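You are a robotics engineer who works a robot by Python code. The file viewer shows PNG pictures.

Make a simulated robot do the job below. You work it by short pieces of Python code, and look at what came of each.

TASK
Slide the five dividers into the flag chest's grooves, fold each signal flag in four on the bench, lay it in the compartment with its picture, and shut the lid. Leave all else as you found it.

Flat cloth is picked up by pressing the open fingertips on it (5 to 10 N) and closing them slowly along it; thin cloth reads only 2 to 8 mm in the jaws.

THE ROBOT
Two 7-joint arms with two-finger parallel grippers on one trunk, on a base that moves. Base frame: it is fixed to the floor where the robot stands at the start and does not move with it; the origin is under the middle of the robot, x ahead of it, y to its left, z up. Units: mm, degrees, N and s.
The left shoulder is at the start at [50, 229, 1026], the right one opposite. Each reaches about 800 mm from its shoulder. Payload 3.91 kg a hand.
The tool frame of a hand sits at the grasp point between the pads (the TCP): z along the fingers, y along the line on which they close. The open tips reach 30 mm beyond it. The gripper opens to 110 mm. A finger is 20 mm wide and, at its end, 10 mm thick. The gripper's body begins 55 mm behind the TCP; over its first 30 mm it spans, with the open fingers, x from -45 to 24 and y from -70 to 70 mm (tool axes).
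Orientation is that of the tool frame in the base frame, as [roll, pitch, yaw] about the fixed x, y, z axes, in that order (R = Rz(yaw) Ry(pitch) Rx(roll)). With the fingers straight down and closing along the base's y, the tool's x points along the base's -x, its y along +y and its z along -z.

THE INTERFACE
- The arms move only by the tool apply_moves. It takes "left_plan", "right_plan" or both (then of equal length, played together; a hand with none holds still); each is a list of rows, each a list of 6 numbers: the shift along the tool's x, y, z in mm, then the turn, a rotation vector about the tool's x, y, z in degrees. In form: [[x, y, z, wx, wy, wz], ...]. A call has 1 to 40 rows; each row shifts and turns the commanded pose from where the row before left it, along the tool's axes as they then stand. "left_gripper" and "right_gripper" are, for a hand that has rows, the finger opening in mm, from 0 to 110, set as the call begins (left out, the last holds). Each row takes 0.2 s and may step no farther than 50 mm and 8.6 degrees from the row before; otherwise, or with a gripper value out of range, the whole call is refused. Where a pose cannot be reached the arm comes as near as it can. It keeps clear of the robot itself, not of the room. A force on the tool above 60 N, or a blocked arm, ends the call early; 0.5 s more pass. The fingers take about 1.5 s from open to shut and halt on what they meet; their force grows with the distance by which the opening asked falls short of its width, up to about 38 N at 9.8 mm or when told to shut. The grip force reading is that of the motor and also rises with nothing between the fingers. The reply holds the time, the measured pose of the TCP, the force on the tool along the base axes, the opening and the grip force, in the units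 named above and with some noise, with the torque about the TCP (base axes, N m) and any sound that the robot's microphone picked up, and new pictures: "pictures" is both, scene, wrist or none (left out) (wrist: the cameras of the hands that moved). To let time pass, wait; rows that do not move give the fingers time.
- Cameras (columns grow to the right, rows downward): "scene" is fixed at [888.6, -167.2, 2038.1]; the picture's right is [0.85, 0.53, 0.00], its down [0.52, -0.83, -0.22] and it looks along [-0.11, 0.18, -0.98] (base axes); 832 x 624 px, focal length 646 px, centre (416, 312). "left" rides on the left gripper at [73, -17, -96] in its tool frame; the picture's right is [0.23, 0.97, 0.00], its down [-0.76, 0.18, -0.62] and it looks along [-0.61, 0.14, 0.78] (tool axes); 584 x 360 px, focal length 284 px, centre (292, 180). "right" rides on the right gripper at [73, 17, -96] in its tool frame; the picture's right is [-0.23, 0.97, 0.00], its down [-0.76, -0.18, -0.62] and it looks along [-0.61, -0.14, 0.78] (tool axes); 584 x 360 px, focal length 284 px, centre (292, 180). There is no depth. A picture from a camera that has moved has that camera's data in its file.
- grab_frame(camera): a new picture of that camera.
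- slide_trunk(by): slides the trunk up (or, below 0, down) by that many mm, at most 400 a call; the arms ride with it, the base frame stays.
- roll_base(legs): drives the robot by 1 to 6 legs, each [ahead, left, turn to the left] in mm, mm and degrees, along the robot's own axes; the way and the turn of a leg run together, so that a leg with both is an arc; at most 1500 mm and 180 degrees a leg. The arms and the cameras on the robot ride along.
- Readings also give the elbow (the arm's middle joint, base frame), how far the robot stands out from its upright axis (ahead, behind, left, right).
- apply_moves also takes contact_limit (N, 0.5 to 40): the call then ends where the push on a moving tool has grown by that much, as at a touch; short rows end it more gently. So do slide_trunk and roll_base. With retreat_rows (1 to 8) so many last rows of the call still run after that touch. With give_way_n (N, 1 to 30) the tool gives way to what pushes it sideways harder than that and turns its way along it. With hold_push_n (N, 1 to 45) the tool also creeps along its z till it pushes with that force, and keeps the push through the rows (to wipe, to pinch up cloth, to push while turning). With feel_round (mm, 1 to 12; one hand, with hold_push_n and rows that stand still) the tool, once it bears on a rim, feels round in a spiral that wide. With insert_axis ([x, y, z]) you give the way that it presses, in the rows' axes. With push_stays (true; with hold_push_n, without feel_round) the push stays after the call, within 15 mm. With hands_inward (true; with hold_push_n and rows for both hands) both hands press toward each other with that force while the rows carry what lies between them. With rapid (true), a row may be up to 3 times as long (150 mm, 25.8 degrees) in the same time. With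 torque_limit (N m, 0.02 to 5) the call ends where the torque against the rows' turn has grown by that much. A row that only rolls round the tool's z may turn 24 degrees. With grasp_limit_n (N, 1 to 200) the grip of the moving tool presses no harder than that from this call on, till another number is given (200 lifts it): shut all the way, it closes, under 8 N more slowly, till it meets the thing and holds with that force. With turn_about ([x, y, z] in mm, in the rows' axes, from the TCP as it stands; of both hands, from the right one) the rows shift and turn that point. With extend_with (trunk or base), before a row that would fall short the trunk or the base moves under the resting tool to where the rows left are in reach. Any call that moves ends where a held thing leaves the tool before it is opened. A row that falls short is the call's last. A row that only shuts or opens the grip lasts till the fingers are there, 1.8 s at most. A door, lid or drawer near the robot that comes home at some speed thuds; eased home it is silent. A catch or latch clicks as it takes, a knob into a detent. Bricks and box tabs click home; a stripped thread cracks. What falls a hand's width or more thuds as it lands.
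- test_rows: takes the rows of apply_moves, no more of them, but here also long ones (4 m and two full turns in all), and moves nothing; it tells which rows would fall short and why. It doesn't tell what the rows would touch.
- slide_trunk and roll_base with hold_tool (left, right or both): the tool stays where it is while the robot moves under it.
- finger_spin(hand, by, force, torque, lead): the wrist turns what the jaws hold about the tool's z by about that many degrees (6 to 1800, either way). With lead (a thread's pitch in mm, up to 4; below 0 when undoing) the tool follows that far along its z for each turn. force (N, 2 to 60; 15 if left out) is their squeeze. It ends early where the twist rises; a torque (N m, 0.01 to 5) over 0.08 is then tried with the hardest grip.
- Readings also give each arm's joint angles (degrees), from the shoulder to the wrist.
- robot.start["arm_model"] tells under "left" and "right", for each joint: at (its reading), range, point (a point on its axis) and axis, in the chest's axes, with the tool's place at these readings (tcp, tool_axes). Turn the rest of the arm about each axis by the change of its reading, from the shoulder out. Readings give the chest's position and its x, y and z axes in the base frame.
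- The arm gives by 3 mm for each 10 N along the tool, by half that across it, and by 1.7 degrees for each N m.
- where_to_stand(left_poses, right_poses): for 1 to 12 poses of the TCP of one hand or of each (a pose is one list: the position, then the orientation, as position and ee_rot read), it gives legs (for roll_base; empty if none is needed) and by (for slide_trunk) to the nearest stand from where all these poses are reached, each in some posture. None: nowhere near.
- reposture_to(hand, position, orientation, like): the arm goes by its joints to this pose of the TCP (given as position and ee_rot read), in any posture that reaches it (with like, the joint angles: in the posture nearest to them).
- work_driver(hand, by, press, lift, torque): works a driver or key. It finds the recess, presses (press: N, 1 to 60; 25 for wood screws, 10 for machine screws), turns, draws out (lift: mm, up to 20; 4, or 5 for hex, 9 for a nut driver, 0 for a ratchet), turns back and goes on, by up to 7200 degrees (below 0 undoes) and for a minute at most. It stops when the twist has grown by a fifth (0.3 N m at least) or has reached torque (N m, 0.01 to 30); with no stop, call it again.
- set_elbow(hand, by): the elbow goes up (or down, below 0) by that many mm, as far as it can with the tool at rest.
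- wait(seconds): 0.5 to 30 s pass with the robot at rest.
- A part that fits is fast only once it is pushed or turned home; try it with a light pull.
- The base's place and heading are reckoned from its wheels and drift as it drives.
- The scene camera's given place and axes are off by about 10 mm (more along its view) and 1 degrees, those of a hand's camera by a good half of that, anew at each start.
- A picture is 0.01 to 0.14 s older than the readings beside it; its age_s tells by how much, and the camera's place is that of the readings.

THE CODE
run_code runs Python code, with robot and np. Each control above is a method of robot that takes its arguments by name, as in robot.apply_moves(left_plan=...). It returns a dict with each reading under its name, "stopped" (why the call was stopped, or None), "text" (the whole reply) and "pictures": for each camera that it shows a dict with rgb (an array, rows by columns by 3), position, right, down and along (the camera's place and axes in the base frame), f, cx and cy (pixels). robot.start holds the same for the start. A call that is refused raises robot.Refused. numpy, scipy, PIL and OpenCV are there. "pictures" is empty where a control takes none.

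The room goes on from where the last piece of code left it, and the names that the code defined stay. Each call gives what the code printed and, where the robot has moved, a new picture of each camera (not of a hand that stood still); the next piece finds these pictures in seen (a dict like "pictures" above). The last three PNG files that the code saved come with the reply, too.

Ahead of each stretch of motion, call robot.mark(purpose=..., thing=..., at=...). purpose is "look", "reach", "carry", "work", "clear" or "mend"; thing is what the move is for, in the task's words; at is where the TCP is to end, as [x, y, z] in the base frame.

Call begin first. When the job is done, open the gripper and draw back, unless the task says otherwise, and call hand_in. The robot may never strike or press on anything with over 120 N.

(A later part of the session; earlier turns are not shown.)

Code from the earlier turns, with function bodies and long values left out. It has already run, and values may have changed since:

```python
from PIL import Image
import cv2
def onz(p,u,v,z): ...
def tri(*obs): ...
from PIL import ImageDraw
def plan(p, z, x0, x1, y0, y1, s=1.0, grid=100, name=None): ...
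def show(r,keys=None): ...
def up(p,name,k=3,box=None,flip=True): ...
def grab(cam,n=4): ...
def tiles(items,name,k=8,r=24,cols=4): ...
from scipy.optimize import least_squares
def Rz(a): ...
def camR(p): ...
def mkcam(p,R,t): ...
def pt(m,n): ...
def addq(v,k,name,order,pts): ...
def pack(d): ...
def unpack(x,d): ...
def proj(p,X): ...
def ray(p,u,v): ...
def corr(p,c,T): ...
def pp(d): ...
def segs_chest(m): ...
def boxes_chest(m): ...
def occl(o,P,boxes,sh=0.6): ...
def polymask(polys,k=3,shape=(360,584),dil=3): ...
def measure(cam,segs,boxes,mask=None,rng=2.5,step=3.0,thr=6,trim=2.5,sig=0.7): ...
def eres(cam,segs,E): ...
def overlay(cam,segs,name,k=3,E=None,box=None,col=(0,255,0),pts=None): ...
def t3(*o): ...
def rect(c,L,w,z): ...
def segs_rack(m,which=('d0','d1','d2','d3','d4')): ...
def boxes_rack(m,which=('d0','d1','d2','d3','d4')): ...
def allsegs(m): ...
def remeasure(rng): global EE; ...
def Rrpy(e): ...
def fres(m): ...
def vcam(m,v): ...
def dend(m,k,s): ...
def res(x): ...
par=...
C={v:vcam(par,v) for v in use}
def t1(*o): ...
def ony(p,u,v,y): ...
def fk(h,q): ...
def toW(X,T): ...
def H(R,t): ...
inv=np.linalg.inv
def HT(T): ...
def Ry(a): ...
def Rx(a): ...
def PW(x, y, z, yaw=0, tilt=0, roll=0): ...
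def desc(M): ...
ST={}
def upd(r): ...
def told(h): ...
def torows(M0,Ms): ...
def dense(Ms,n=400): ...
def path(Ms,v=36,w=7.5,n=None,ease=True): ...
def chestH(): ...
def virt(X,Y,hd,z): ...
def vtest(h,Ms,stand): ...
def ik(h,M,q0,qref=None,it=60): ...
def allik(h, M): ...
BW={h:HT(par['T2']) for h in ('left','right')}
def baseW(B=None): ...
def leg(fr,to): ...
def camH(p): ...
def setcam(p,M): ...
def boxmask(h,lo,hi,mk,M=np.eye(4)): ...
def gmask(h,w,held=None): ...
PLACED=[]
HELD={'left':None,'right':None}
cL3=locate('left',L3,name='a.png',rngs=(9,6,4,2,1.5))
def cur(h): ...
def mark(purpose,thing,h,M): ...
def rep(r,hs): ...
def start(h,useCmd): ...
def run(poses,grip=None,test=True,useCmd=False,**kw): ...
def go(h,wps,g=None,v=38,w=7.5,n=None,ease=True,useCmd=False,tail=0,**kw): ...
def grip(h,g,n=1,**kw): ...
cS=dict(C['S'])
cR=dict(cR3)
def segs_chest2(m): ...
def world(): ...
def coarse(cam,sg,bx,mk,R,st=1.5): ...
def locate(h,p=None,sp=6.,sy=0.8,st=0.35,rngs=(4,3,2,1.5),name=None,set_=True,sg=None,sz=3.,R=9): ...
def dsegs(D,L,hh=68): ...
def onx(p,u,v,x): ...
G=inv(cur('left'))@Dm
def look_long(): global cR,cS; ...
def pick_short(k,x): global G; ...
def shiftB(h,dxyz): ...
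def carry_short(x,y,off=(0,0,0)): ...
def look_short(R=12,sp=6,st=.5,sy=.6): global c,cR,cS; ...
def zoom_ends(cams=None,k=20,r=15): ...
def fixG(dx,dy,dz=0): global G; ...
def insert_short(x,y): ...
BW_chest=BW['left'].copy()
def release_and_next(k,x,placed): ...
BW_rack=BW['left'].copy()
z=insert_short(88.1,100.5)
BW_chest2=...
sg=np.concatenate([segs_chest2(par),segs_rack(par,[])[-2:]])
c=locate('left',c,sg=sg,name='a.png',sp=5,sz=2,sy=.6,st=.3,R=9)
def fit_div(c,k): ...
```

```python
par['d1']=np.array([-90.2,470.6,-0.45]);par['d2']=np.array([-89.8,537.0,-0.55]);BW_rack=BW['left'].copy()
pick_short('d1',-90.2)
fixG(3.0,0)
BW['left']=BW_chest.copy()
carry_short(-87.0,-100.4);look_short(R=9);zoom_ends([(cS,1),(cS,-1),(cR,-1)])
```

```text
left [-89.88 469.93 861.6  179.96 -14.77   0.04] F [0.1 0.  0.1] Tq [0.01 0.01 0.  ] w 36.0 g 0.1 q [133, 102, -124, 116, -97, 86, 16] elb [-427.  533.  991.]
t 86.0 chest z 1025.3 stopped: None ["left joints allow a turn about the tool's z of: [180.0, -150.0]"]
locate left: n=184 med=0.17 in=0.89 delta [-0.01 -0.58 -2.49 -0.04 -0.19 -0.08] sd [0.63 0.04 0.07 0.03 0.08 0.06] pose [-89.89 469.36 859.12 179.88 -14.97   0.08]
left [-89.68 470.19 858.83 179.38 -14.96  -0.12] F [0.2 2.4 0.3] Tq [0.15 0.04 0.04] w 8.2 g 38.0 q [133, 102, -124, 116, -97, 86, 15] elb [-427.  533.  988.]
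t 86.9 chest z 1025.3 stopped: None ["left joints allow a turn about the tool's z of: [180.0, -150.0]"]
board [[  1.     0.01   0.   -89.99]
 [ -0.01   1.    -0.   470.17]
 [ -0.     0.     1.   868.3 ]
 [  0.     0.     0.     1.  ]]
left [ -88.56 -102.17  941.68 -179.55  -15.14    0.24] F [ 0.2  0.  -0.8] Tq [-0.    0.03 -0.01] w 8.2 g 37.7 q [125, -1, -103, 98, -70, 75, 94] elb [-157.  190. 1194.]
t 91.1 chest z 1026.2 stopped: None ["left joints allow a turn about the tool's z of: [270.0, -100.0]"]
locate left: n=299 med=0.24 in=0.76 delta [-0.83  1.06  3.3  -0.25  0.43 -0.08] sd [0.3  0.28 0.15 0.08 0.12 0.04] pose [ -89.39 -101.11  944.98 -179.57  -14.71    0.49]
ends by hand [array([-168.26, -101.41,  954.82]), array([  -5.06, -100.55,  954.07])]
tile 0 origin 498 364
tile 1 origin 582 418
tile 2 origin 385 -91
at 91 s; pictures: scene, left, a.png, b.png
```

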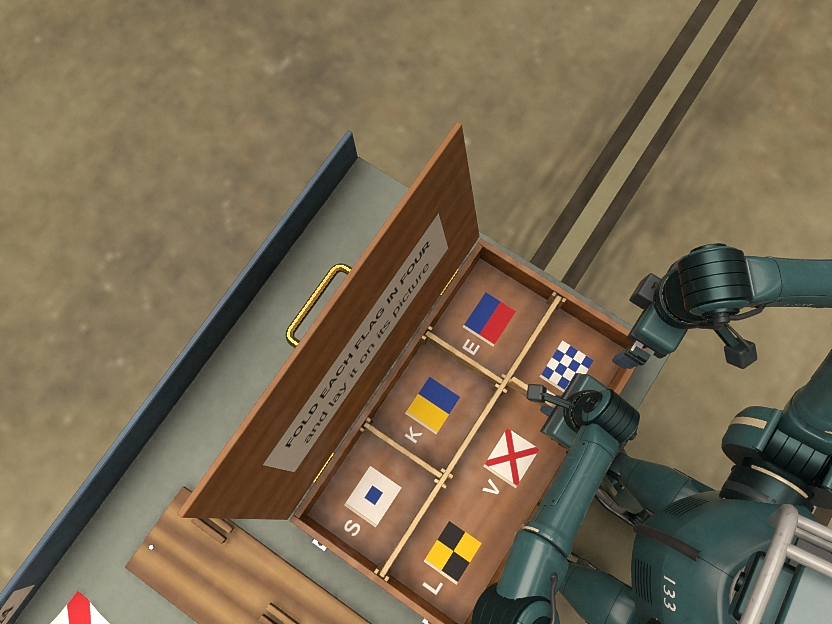

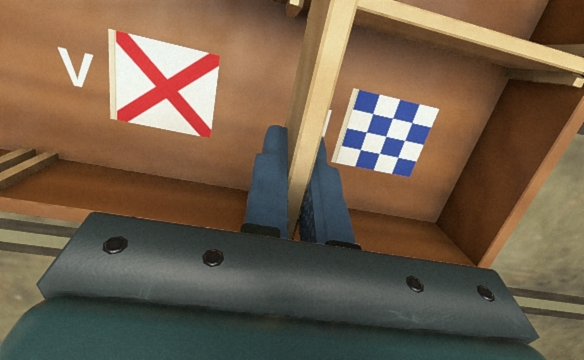

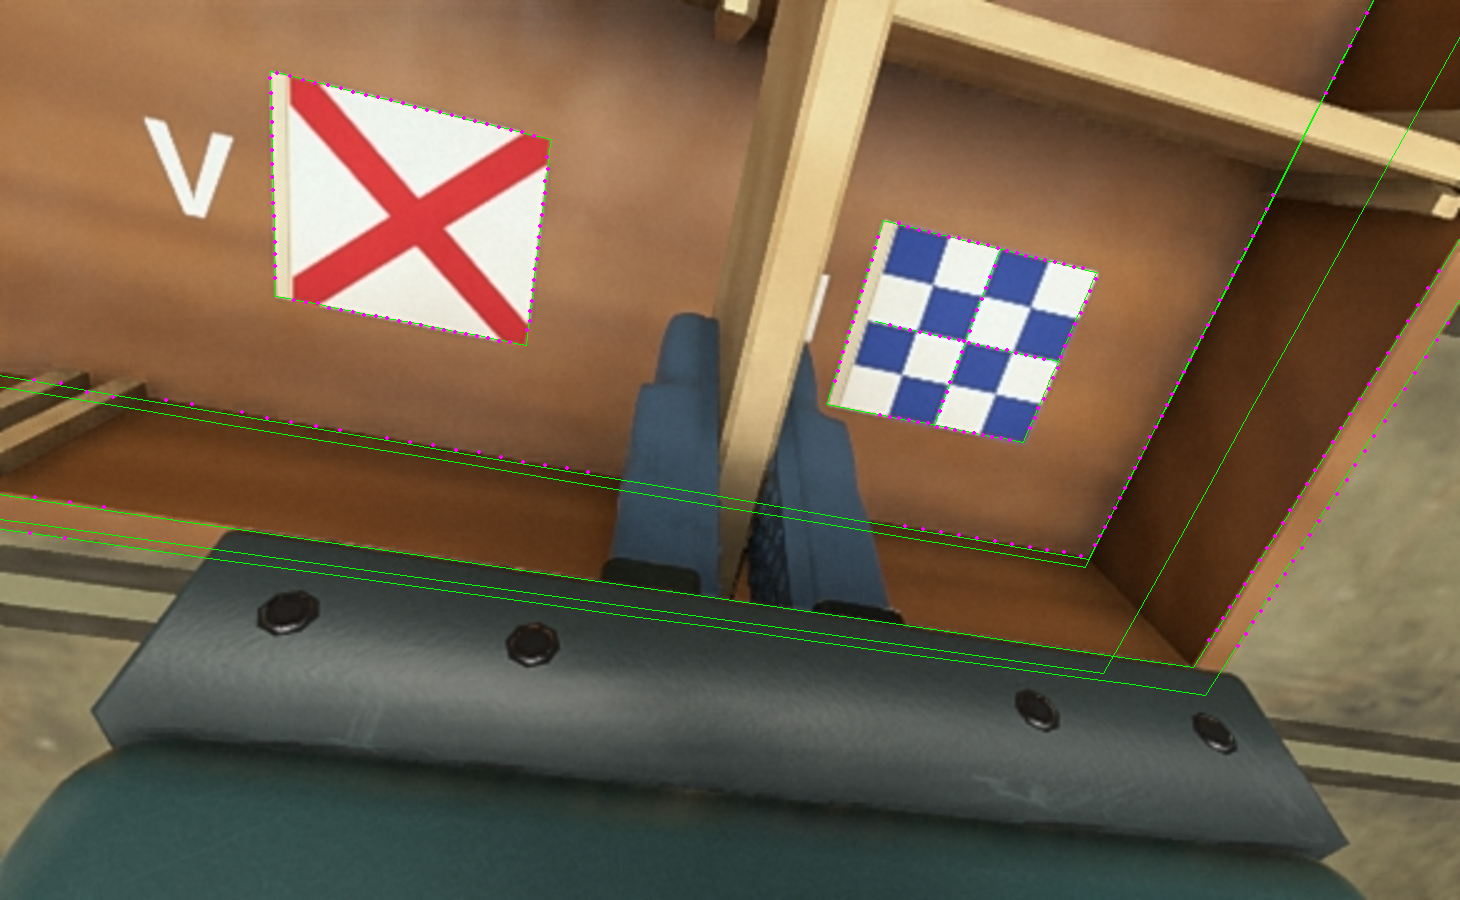

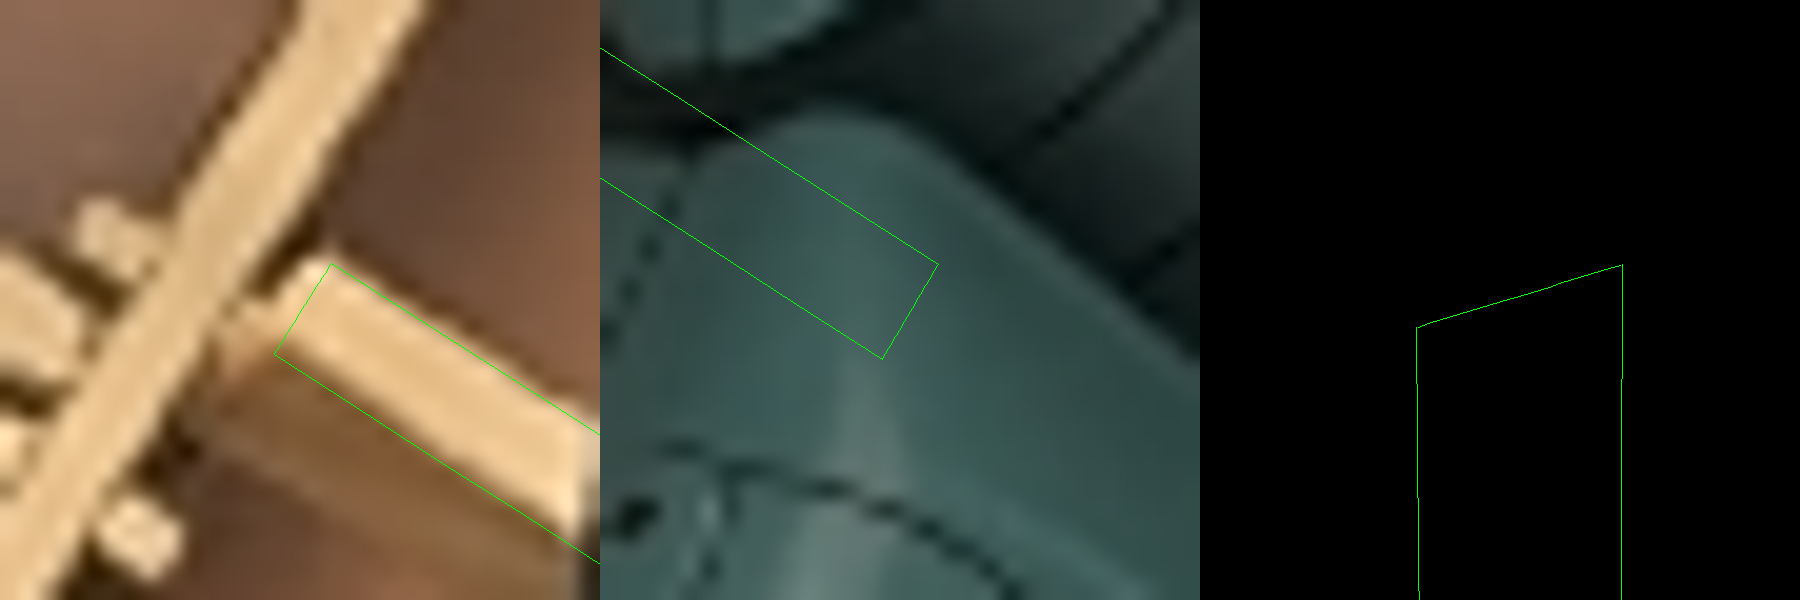

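```python
D=cur('left')@G
ld=np.array(rect(np.array([0.6,0,90]),590,9.2,870.5))
gro=np.array([(np.array([x0,y,870.5]),np.array([x1,y,870.5])) for y in (-100.4-7.7,-100.4+7.7,100.4-7.7,100.4+7.7) for x0,x1 in [(-13,14)]])
o=Image.new('RGB',(1800,900))
o.paste(overlay(cR,np.concatenate([dsegs(D,163.2),ld,gro]),None,k=10,box=(350,20,440,110)),(0,0))
o.paste(overlay(cS,np.concatenate([dsegs(D,163.2),ld,gro]),None,k=15,box=(480,355,540,415)),(900,0));o.save('b.png')
```

```text
at 91 s; pictures: b.png
```

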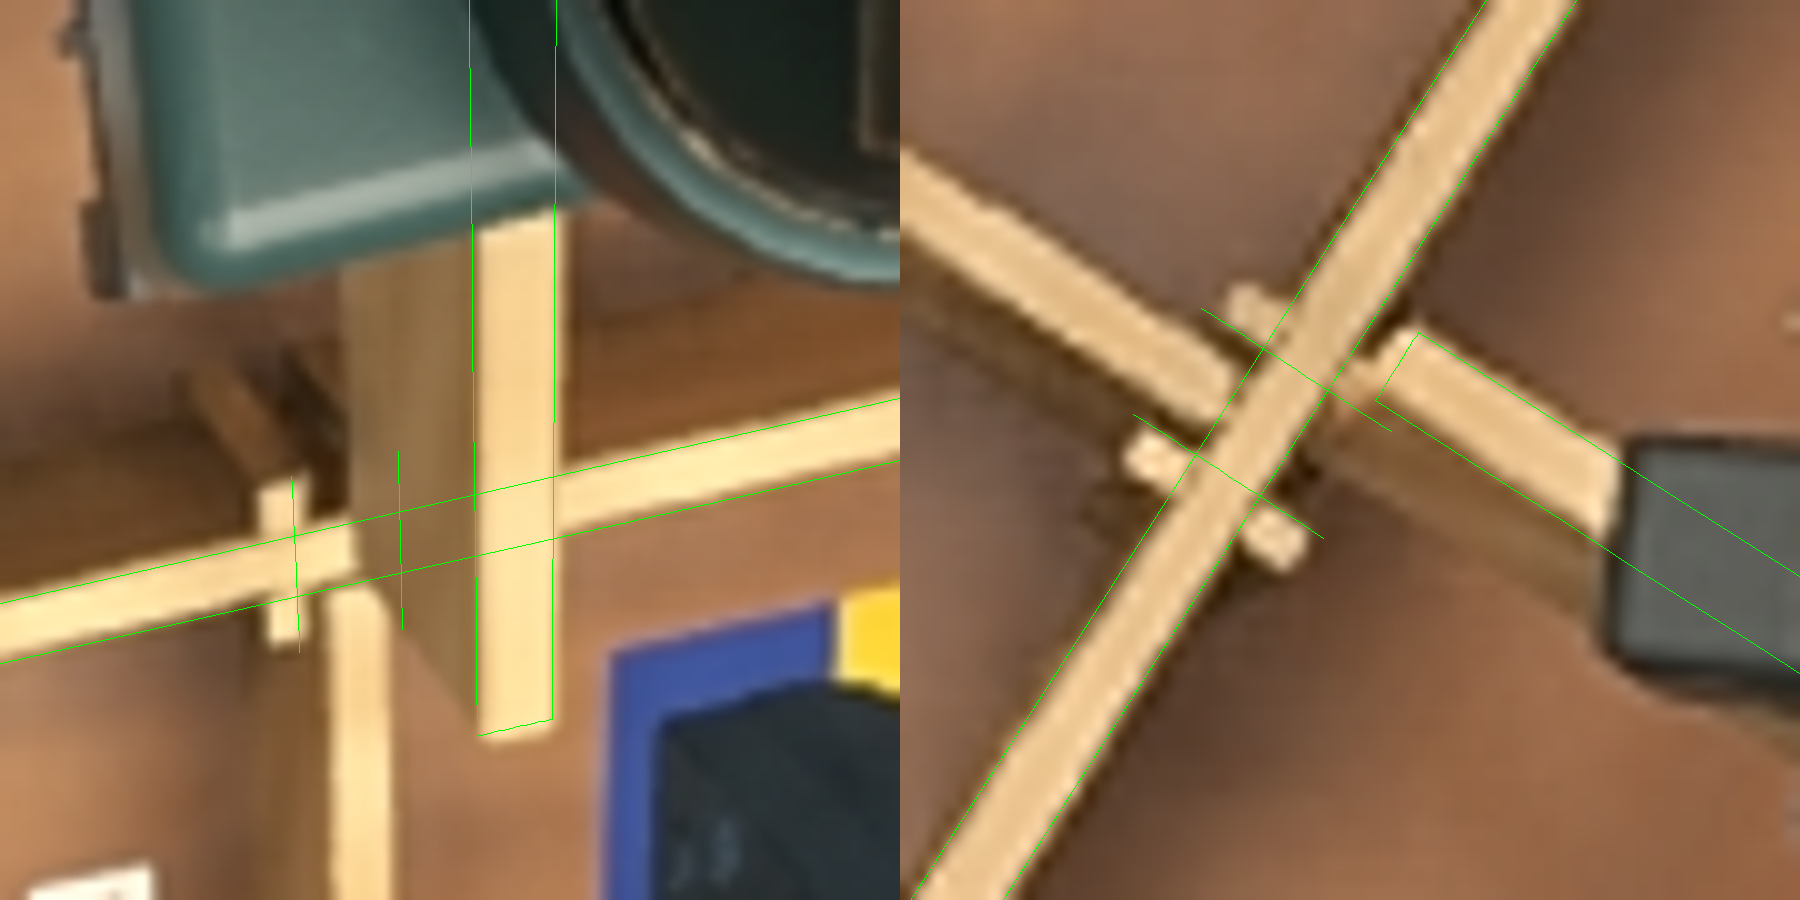

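```python
fixG(1.0,-0.5)
z=insert_short(-87.0,-100.3)
if z<874:
    BW_chest3=BW['left'].copy()
    c=release_and_next('d2',-89.8,(-87,-100.4))
    print(fit_div(c,'d2'))
```

```text
left [ -90.36 -100.18  860.05 -179.86  -15.31   -0.01] F [ 1.4 -2.   1.4] Tq [-0.1  -0.21  0.03] w 8.2 g 37.9 q [119, -4, -111, 102, -80, 66, 101] elb [-138.  175. 1164.]
t 95.8 chest z 1026.1 stopped: stopped in row 19 (left hand): the force on the tool changed by as much as was asked; the commanded pose now lies on the row's line, as far along as the tool got ["left joints allow a turn about the tool's z of: [270.0, -90.0]", "stopped in row 19 (left hand): the force on the tool changed by as much as was asked; the commanded pose now lies on the row's line, as far along as the tool got"]
top centre [ -86.73 -100.65  869.55]
left [-90.03 -98.55 859.03 179.73 -14.92  -0.21] F [ 0.1 -0.1  0. ] Tq [ 0.02  0.01 -0.  ] w 36.0 g 0.0 q [119, -4, -111, 102, -79, 67, 101] elb [-138.  176. 1163.]
t 96.6 chest z 1026.2 stopped: None ["left joints allow a turn about the tool's z of: [270.0, -90.0]"]
left [-108.61  537.16  934.35  179.95  -15.17    0.34] F [ 0.2  0.  -0.2] Tq [-0.    0.02  0.  ] w 36.0 g 0.1 q [139, 103, -113, 104, -94, 101, 3] elb [-429.  532.  987.]
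t 100.8 chest z 1026.2 stopped: None ["left joints allow a turn about the tool's z of: [170.0, -170.0]"]
locate left: n=210 med=0.20 in=0.83 delta [ 1.72  1.72  1.86  0.4   0.14 -0.13] sd [0.5  0.08 0.5  0.09 0.11 0.07] pose [-106.89  538.88  936.2   179.71  -15.03   -0.08]
d2 [-89.8  537.    -0.55] -> [-89.86 536.98  -0.52] end pts 3 0.19483245467808696
[-89.86 536.98  -0.52]
at 101 s; pictures: scene, left, a.png
```

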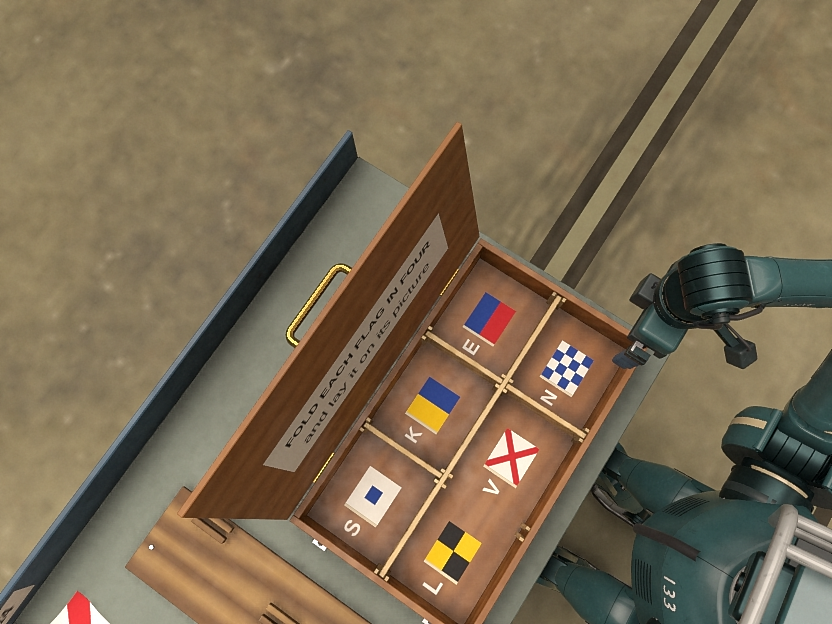

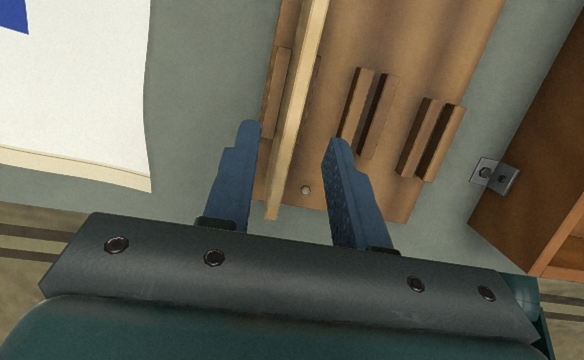

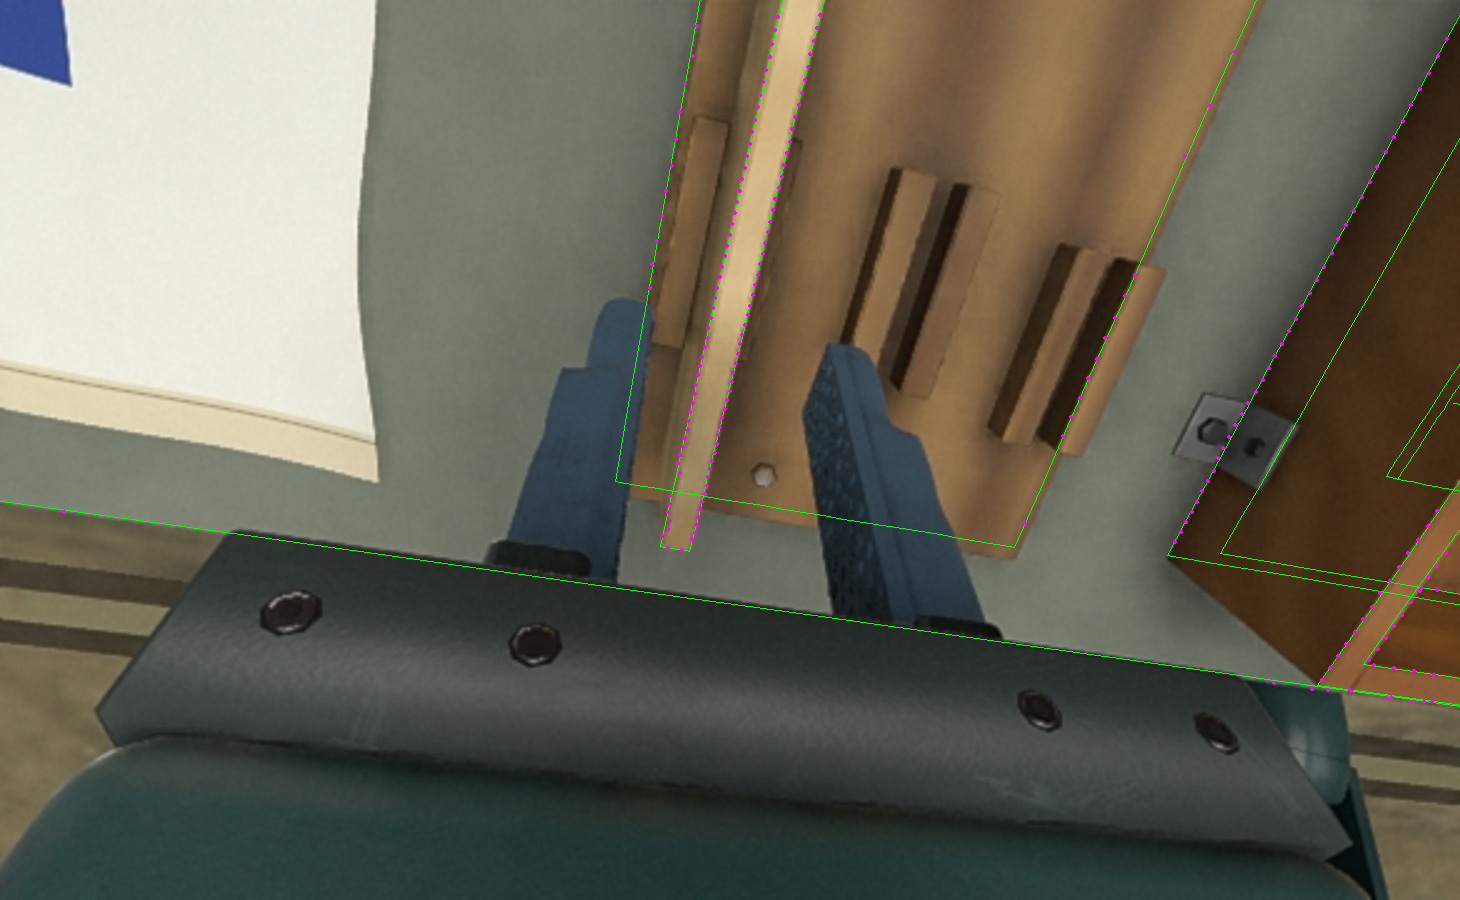

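```python
c_rackS=c
pick_short('d2',-89.8)
fixG(3.8,0)
BW['left']=BW_chest2.copy()
carry_short(-87.0,100.4,off=(0,0,-2));look_short(R=9)
D=cur('left')@G
o=Image.new('RGB',(1800,900));u,v=proj(cS,(D@[81,0,0,1])[:3]).astype(int)
o.paste(overlay(cS,np.concatenate([dsegs(D,163.2),ld,gro]),None,k=15,box=(u-25,v-25,u+35,v+35)),(900,0))
u,v=proj(cR,(D@[81,0,0,1])[:3]).astype(int)
o.paste(overlay(cR,np.concatenate([dsegs(D,163.2),ld,gro]),None,k=10,box=(u-60,v-50,u+30,v+40)),(0,0));o.save('b.png')
```

```text
left [-90.19 536.72 863.14 179.81 -15.13  -0.18] F [-0.8 -0.2  5.2] Tq [0.07 0.05 0.03] w 36.0 g 0.1 q [135, 104, -123, 105, -97, 87, 3] elb [-433.  533.  985.]
t 102.1 chest z 1026.5 stopped: None ["left joints allow a turn about the tool's z of: [170.0, -170.0]"]
locate left: n=106 med=0.36 in=0.65 delta [ 0.15  0.05 -1.89  0.13 -0.07  0.  ] sd [0.97 0.11 0.38 0.07 0.14 0.1 ] pose [-90.03 536.76 861.25 179.78 -15.21  -0.31]
left [-89.74 537.79 861.37 179.88 -15.01  -0.81] F [-0.5  3.1  4.8] Tq [ 0.15  0.05 -0.03] w 8.2 g 38.0 q [134, 104, -123, 105, -97, 87, 3] elb [-433.  533.  983.]
t 102.9 chest z 1026.3 stopped: None ["left joints allow a turn about the tool's z of: [170.0, -170.0]"]
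board [[  1.    -0.     0.   -89.48]
 [  0.     1.    -0.01 537.7 ]
 [ -0.     0.01   1.   868.71]
 [  0.     0.     0.     1.  ]]
left [-92.53  99.86 941.75 179.88 -15.2    0.1 ] F [-0.   0.1 -0.3] Tq [-0.    0.01 -0.  ] w 8.2 g 38.3 q [130, 37, -110, 127, -75, 75, 84] elb [-209.  389. 1182.]
t 106.4 chest z 1026.1 stopped: None ["left joints allow a turn about the tool's z of: [260.0, -110.0]"]
locate left: n=317 med=0.29 in=0.74 delta [ 1.23  0.66  3.57 -0.28  1.3  -0.1 ] sd [0.51 0.22 0.18 0.05 0.21 0.03] pose [-91.3  100.51 945.31 179.85 -13.9    0.39]
ends by hand [array([-168.68,  100.89,  954.43]), array([ -5.53, 100.18, 950.7 ])]
at 106 s; pictures: scene, left, a.png, b.png
```

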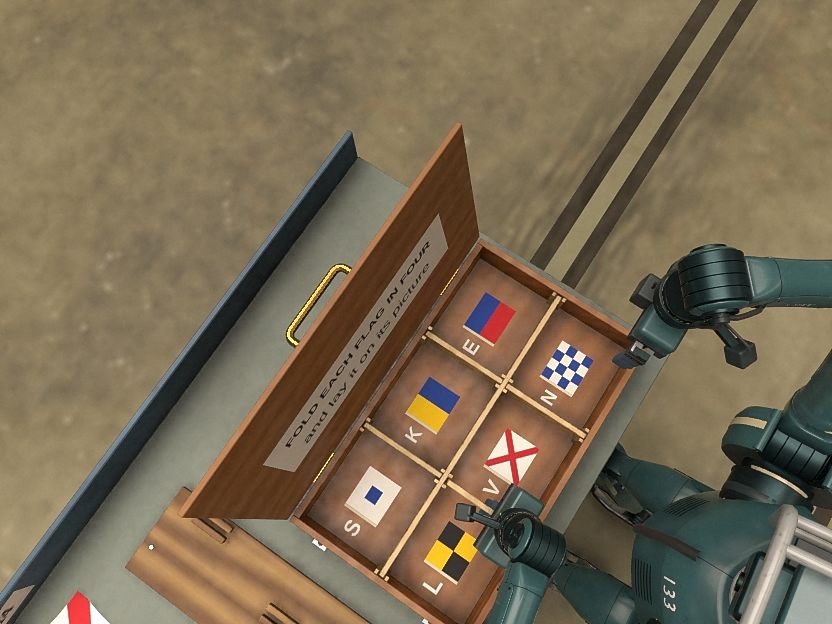

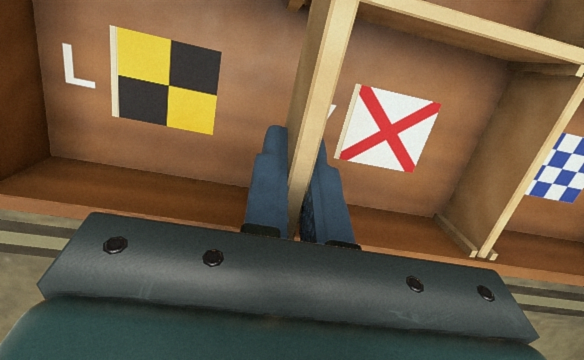

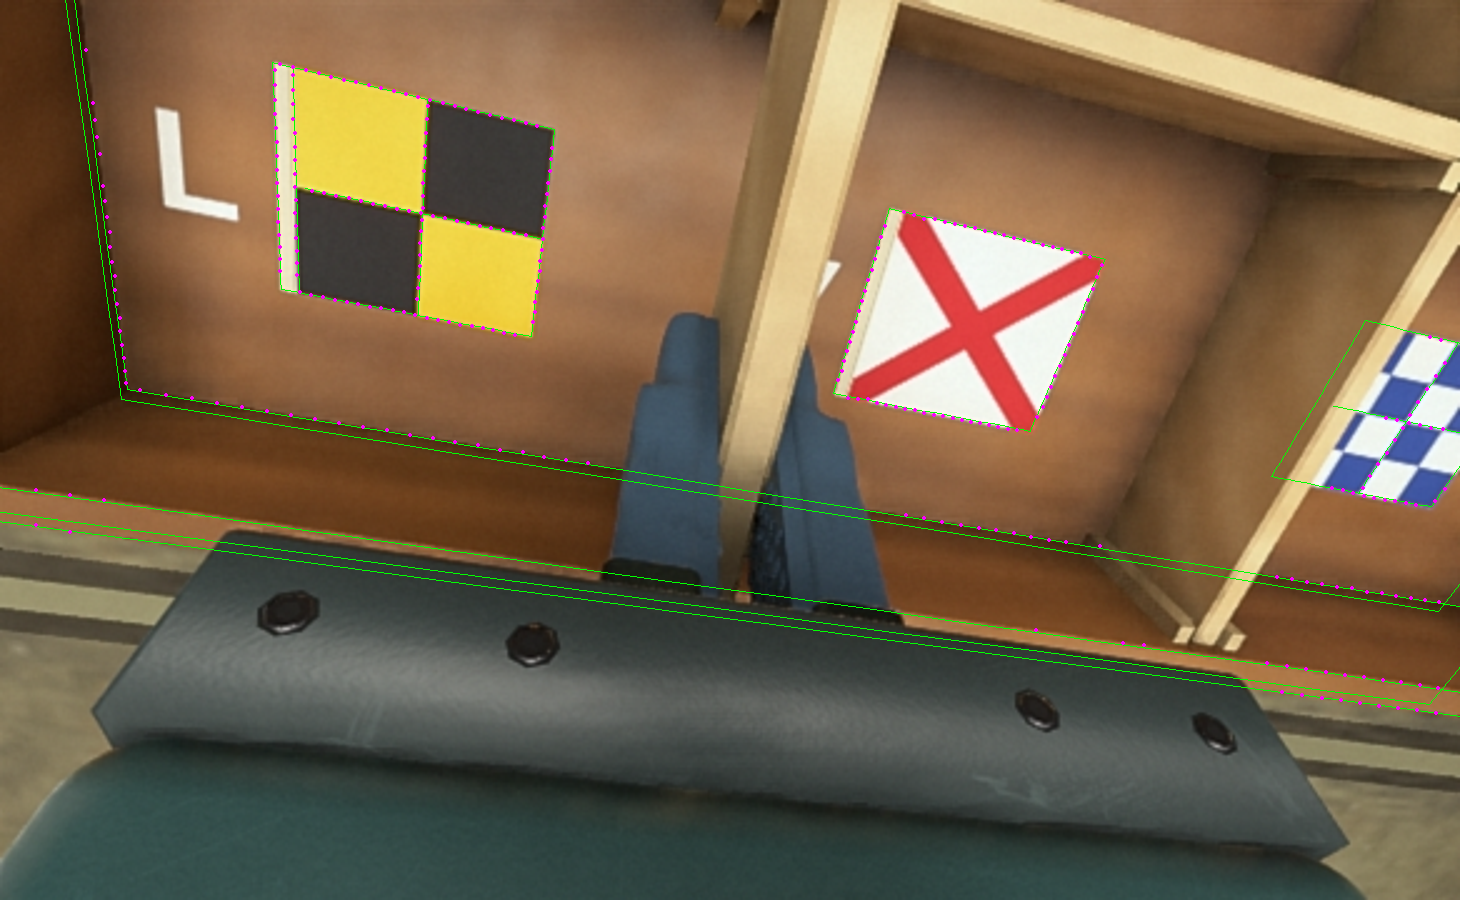

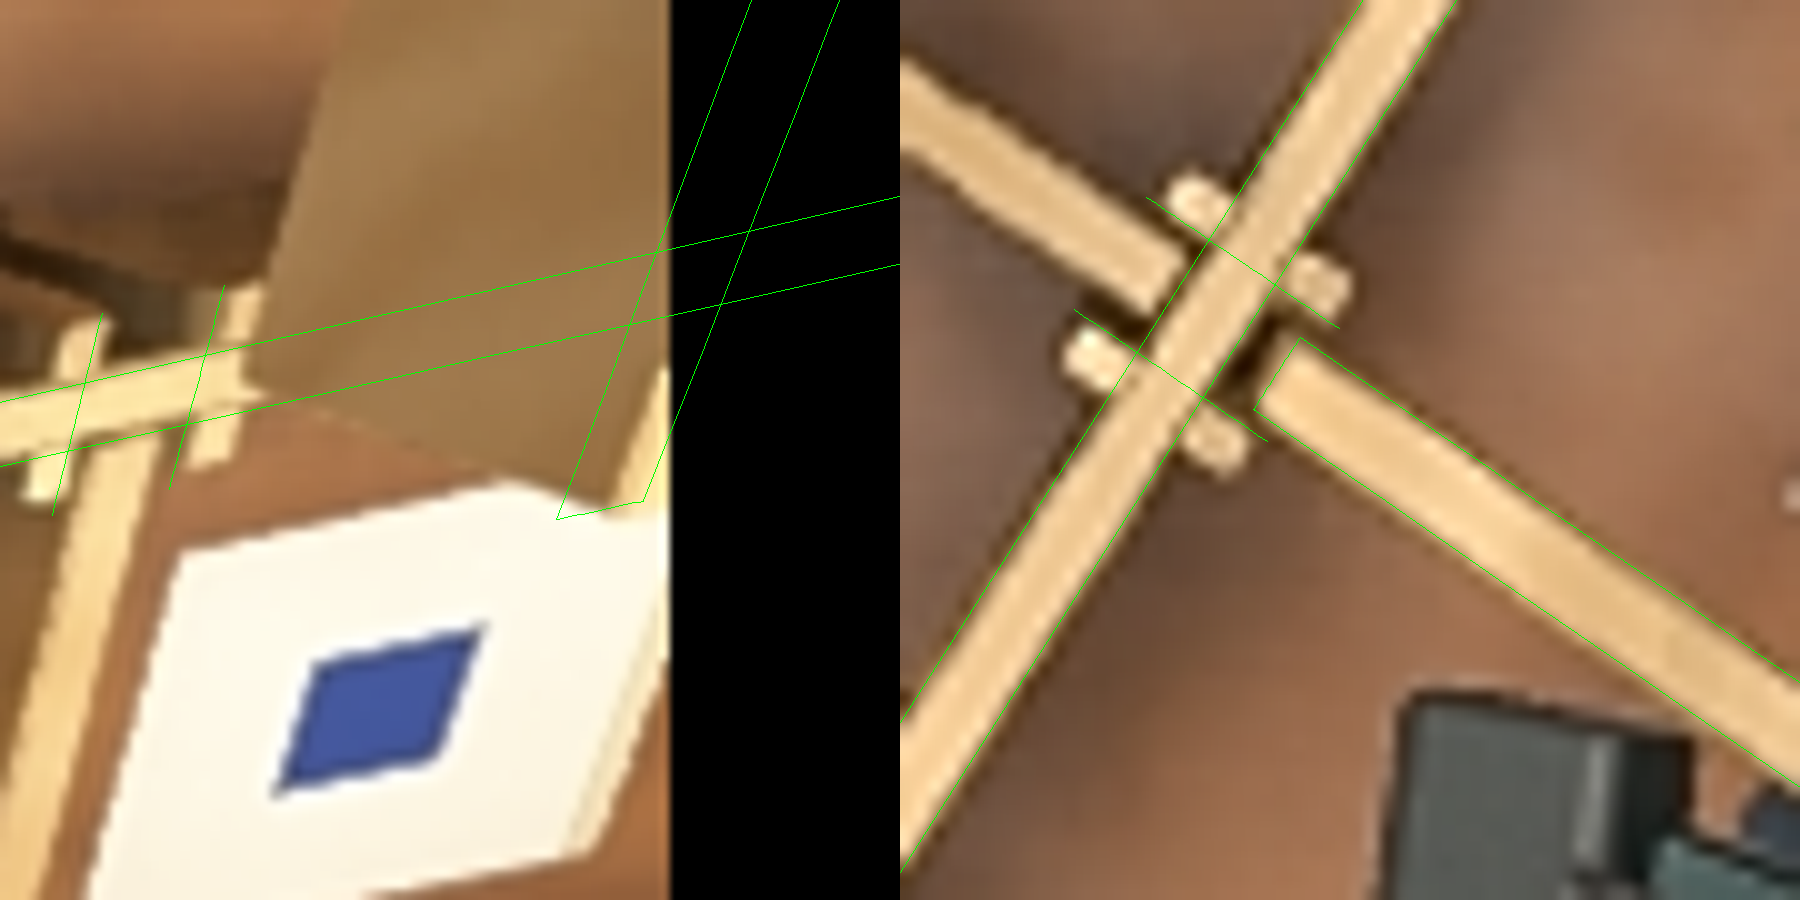

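```python
G=inv(cur('left'))@H(Rz(-0.2)@Ry(0.3),[-87.1,100.5,954])
z=insert_short(-87.0,100.5)
```

```text
left [ -91.21   99.6   859.42 -179.84  -14.6     0.59] F [0.1 0.3 1.7] Tq [ 0.   -0.14  0.01] w 8.2 g 38.2 q [121, 35, -118, 131, -92, 67, 94] elb [-170.  379. 1154.]
t 111.0 chest z 1027.3 stopped: stopped in row 19 (left hand): the force on the tool changed by as much as was asked; the commanded pose now lies on the row's line, as far along as the tool got ["left joints allow a turn about the tool's z of: [260.0, -80.0]", "stopped in row 19 (left hand): the force on the tool changed by as much as was asked; the commanded pose now lies on the row's line, as far along as the tool got"]
top centre [-87.12  99.63 868.15]
at 111 s; pictures: scene, left
```

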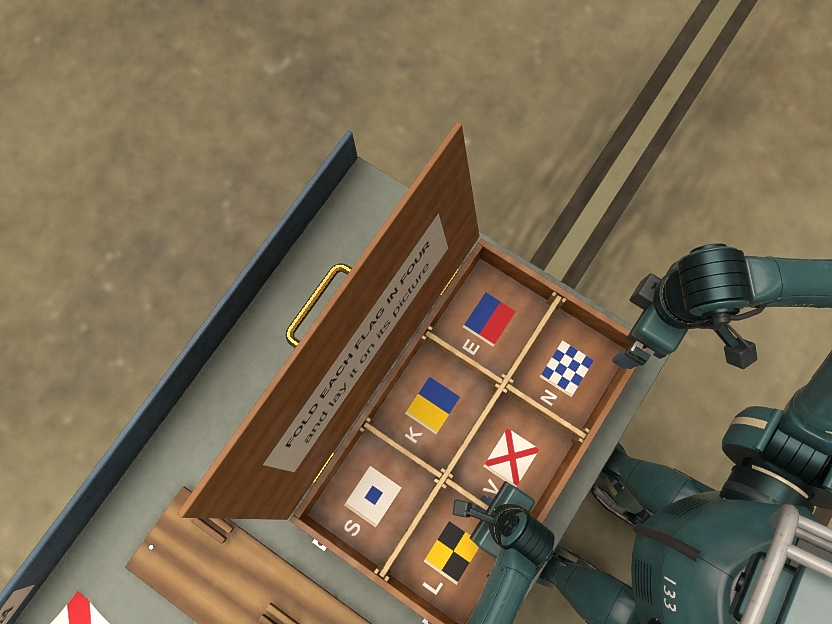

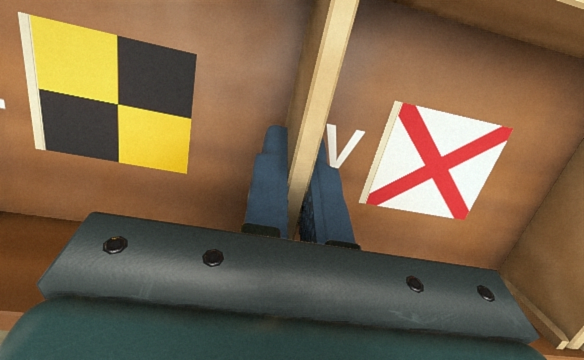

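```python
ZB=794.
def planW(cams,x0,x1,y0,y1,s=1.0,z=ZB+1,grid=50,name=None,masks=None,lab=100):
    # picture: up = +X (far), left = +Y
    Wd=int((y1-y0)*s);Hh=int((x1-x0)*s)
    yy,xx=np.meshgrid(y1-(np.arange(Wd)+.5)/s,x1-(np.arange(Hh)+.5)/s);X=np.stack([xx,yy,np.full_like(xx,z)],-1)
    out=np.zeros((Hh,Wd,3),np.uint8);have=np.zeros((Hh,Wd),bool)
    for i,p in enumerate(cams):
        uv=proj(p,X).astype(np.float32);w=(X-p['position'])@p['along'];uv[w<=0]=-100
        img=cv2.remap(p['rgb'],uv[...,0]-.5,uv[...,1]-.5,cv2.INTER_CUBIC)
        good=np.ones(p['rgb'].shape[:2],np.uint8) if p.get('mask') is None else (~p['mask']).astype(np.uint8)
        ok=cv2.remap(good,uv[...,0]-.5,uv[...,1]-.5,cv2.INTER_NEAREST)>0
        out[ok&~have]=img[ok&~have];have|=ok
    im=Image.fromarray(out);d=ImageDraw.Draw(im)
    if grid:
        for x in range(int(np.ceil(x0/grid))*grid,int(x1)+1,grid):
            if x%lab==0: d.text((2,(x1-x)*s-5),str(x),fill=(0,255,255))
            for y in range(int(np.ceil(y0/grid))*grid,int(y1)+1,grid):
                u=(y1-y)*s;v=(x1-x)*s;d.line([(u-3,v),(u+3,v)],fill=(0,200,0));d.line([(u,v-3),(u,v+3)],fill=(0,200,0))
        for y in range(int(np.ceil(y0/grid))*grid,int(y1)+1,grid):
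            if y%lab==0: d.text(((y1-y)*s-10,2),str(y),fill=(0,255,255))
    if name: im.save(name)
    return im
def wm(c,h,w=110):
    c=dict(c);c['mask']=gmask(h,w);return c
planW([wm(C['L2'],'left'),wm(cL3,'left'),wm(C['R0'],'right')],-300,560,500,1600,1.2,name='a.png')
```

```text
at 111 s; pictures: a.png
```

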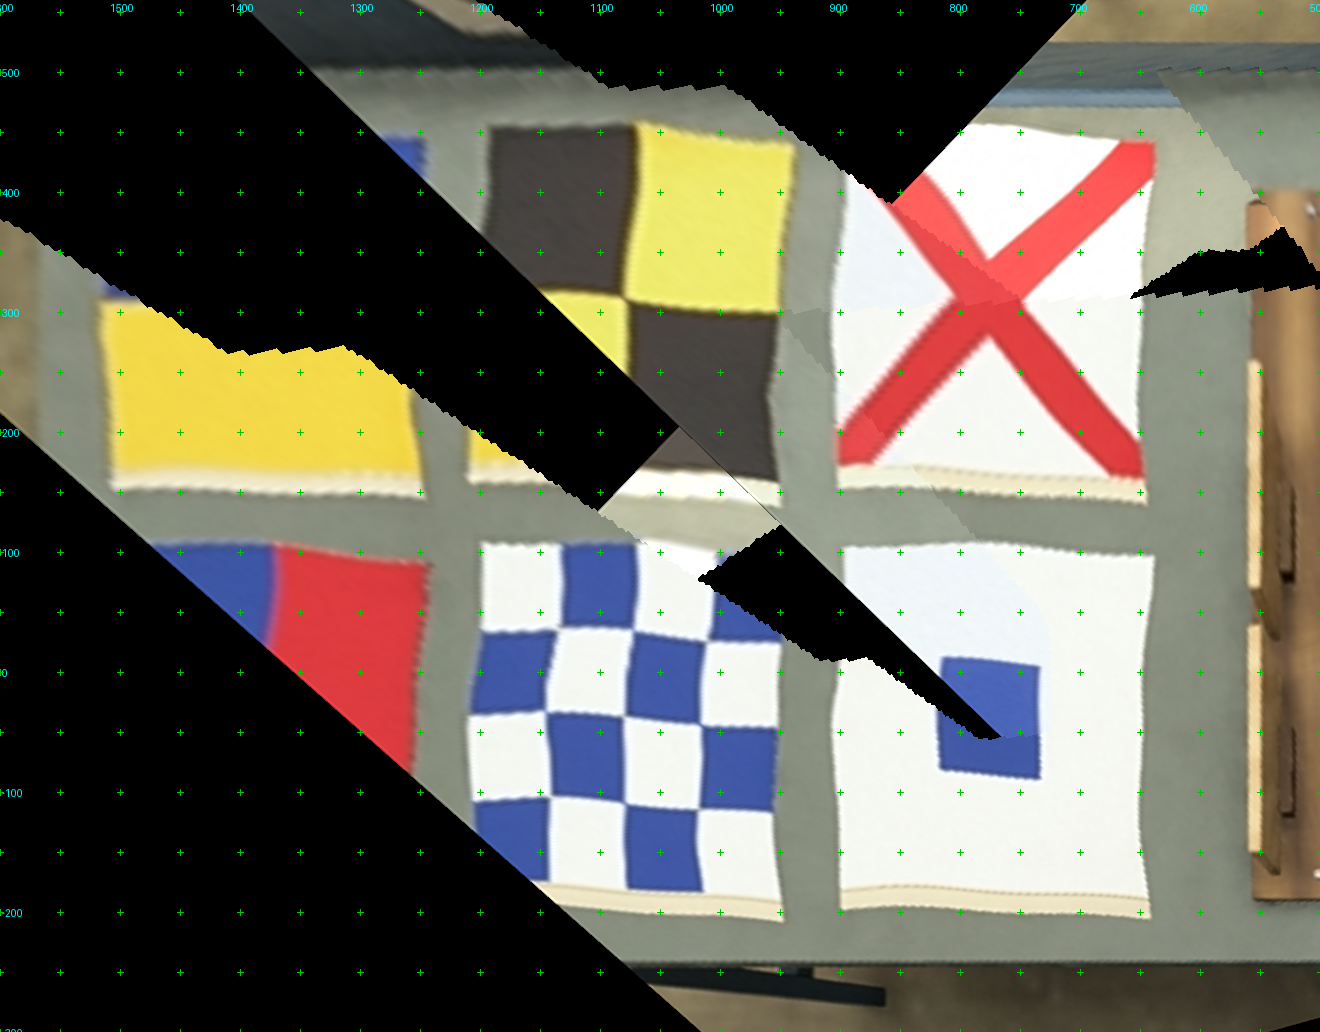

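```python
def tipPose(x,y,z,yaw,tilt,roll=0):
    M=PW(x,y,z,yaw,tilt,roll);M[:3,3]-=30*M[:3,2];return M
def foldpath(y,t0=0,t1=-40,x0=90,x1=-195):
    out=[]
    for f in np.linspace(0,1,7):
        a=np.pi*f;out.append(tipPose(x0+(x1-x0)*(1-np.cos(a))/2,y,ZB+5+110*np.sin(a)+10*f,180,t0+(t1-t0)*f))
    return out
def vtest2(plans,stand):
    B=inv(virt(*stand));return robot.test_rows(**{h+'_plan':torows(told(h),[B@M for M in Ms]) for h,Ms in plans.items()})['text']
for Xr in (-500,-530):
  for zc in (1026,1110,1180):
    dz=zc-1026
    pl={'left':[PW(Xr+400,120,1000+dz,180,-15),PW(Xr+480,110,1040+dz,180,-20),PW(Xr+520,110,1040,180,-20)]+foldpath(95),
        'right':[PW(Xr+420,-200,1150+dz,-70,0),PW(Xr+480,-160,1080+dz,-140,-10),PW(Xr+520,-110,1040,180,-20)]+foldpath(-95)}
    print(Xr,zc,vtest2(pl,(Xr,0,0,zc)))
```

```text
-500 1026 left hand would fall short: row 9, 10 (row 9: joint 4 at its end (1 is at the shoulder); short by 23.0 mm and 2.0 degrees; the last pose is in reach with the trunk moved by 100.0 mm; with extend_with the robot looks for a place from which the rows are in reach)
right hand would fall short: row 9, 10 (row 9: joint 4 at its end (1 is at the shoulder); short by 24.0 mm and 2.0 degrees; the last pose is in reach with the trunk moved by 100.0 mm; with extend_with the robot looks for a place from which the rows are in reach)
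-500 1110 left hand would fall short: row 9, 10 (row 9: joint 4 at its end (1 is at the shoulder); short by 21.0 mm and 2.0 degrees; the last pose is in reach with the trunk moved by 50.0 mm; with extend_with the robot looks for a place from which the rows are in reach)
right hand would fall short: row 9, 10 (row 9: joint 4 at its end (1 is at the shoulder); short by 22.0 mm and 2.0 degrees; the last pose is in reach with the trunk moved by 50.0 mm; with extend_with the robot looks for a place from which the rows are in reach)
-500 1180 every row is in reach
-530 1026 left hand would fall short: row 10 (row 10: joint 4 at its end (1 is at the shoulder); short by 56.0 mm and 6.0 degrees; the last pose is in reach with the trunk moved by 100.0 mm; with extend_with the robot looks for a place from which the rows are in reach)
right hand would fall short: row 10 (row 10: joint 4 at its end (1 is at the shoulder); short by 57.0 mm and 6.0 degrees; the last pose is in reach with the trunk moved by 100.0 mm; with extend_with the robot looks for a place from which the rows are in reach)
-530 1110 every row is in reach
-530 1180 every row is in reach
at 111 s; pictures: scene
```

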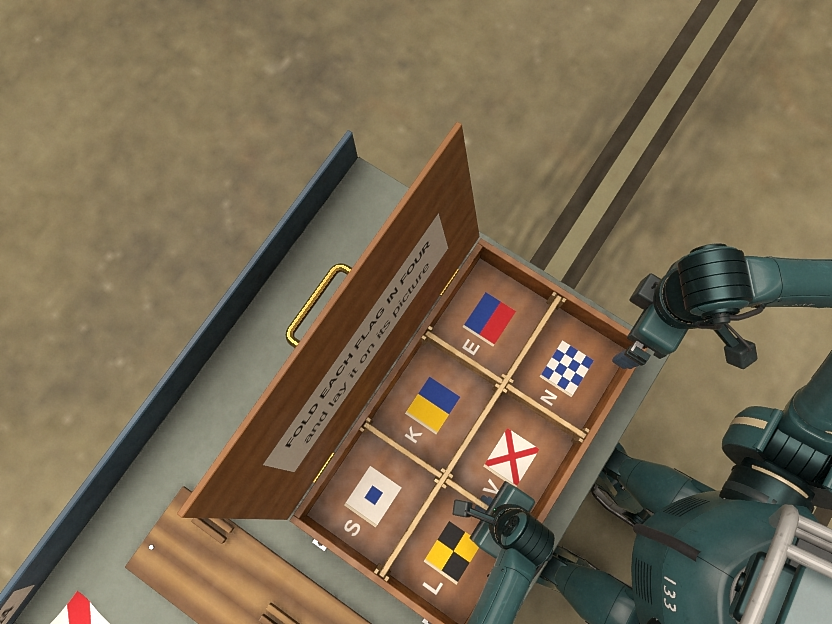

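```python
def go2(wp,g=None,v=40,w=8,n=None,ease=True,useCmd=False,tail=0,**kw):
    if n is None: n=max(len(path([start(h,useCmd)]+list(wp[h]),v,w,None,ease)) for h in wp)
    P={h:path([start(h,useCmd)]+list(wp[h]),v,w,n,ease) for h in wp}
    for h in P: P[h]+=[P[h][-1]]*tail
    return run(P,None if g is None else ({h:g for h in wp} if np.isscalar(g) else g),useCmd=useCmd,**kw)
mark('clear','short divider','left',cur('left')[:3,3]+[0,0,120])
grip('left',40);HELD['left']=None;PLACED.append((np.array([-87,100.4,0]),163))
r=upd(robot.slide_trunk(by=120));CMD={'left':None,'right':None}
# a level, common odometry->W map for travel
B0=HT((0,0,0));b=np.array([-453.6,-6.5,-0.4]);x,y,a=ST['robot x, y, heading'];B0=HT(b)@inv(HT((x,y,a)))
BW['left']=B0.copy();BW['right']=B0.copy();print(desc(cur('left')),desc(cur('right')))
mark('reach','signal flag S','left',[-5,880,1060])
r=go2({'left':[PW(-10,105,1040,180,-18),PW(60,105,1060,180,-20)],'right':[PW(-60,-200,1250,-65,-3),PW(10,-160,1140,-135,-12),PW(60,-115,1060,180,-20)]},g=40)
def drive(to):
    l=leg(baseW(),to);r=upd(robot.roll_base(legs=[l]));CMD['left']=CMD['right']=None
    print('leg',np.round(l,1),'->',baseW(),'stopped',r['stopped'],[x for x in r['text'].split('\n') if x.startswith(('cut','sound','bump'))]);return r
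r=drive((-525,772,0))
```

```text
left [ -90.92   99.62  858.41 -179.84  -14.2     0.89] F [-0.1 -0.   0.2] Tq [ 0.   -0.01  0.  ] w 40.1 g 0.1 q [121, 35, -118, 131, -92, 67, 93] elb [-171.  380. 1153.]
t 111.8 chest z 1027.3 stopped: None ["left joints allow a turn about the tool's z of: [260.0, -80.0]"]
[ -89.5   104.22  978.4  -179.8   -14.4     0.5 ] [ -98.81 -217.09 1336.3    -0.2    -0.3    -0.3 ]
left [  59.78  103.88 1061.1   179.8   -20.1    -0.2 ] F [0.2 0.  0.1] Tq [0.01 0.03 0.  ] w 40.1 g 0.1 q [121, 30, -113, 99, -83, 71, 67] elb [-160.  358. 1284.]
right [  60.52 -115.79 1060.8  -179.9   -19.9    -0.2 ] F [-0.  -0.5  0.3] Tq [0.06 0.01 0.02] w 39.8 g 0.0 q [131, 23, -127, 98, -72, 60, 64] elb [-178. -345. 1328.]
t 119.1 chest z 1146.9 stopped: None ["left joints allow a turn about the tool's z of: [230.0, -110.0]", "right joints allow a turn about the tool's z of: [120.0, -230.0]"]
leg [-74.1 778.2   0.4] -> [-532.49  784.39   -0.1 ] stopped None []
at 126 s; pictures: scene, right, left
```

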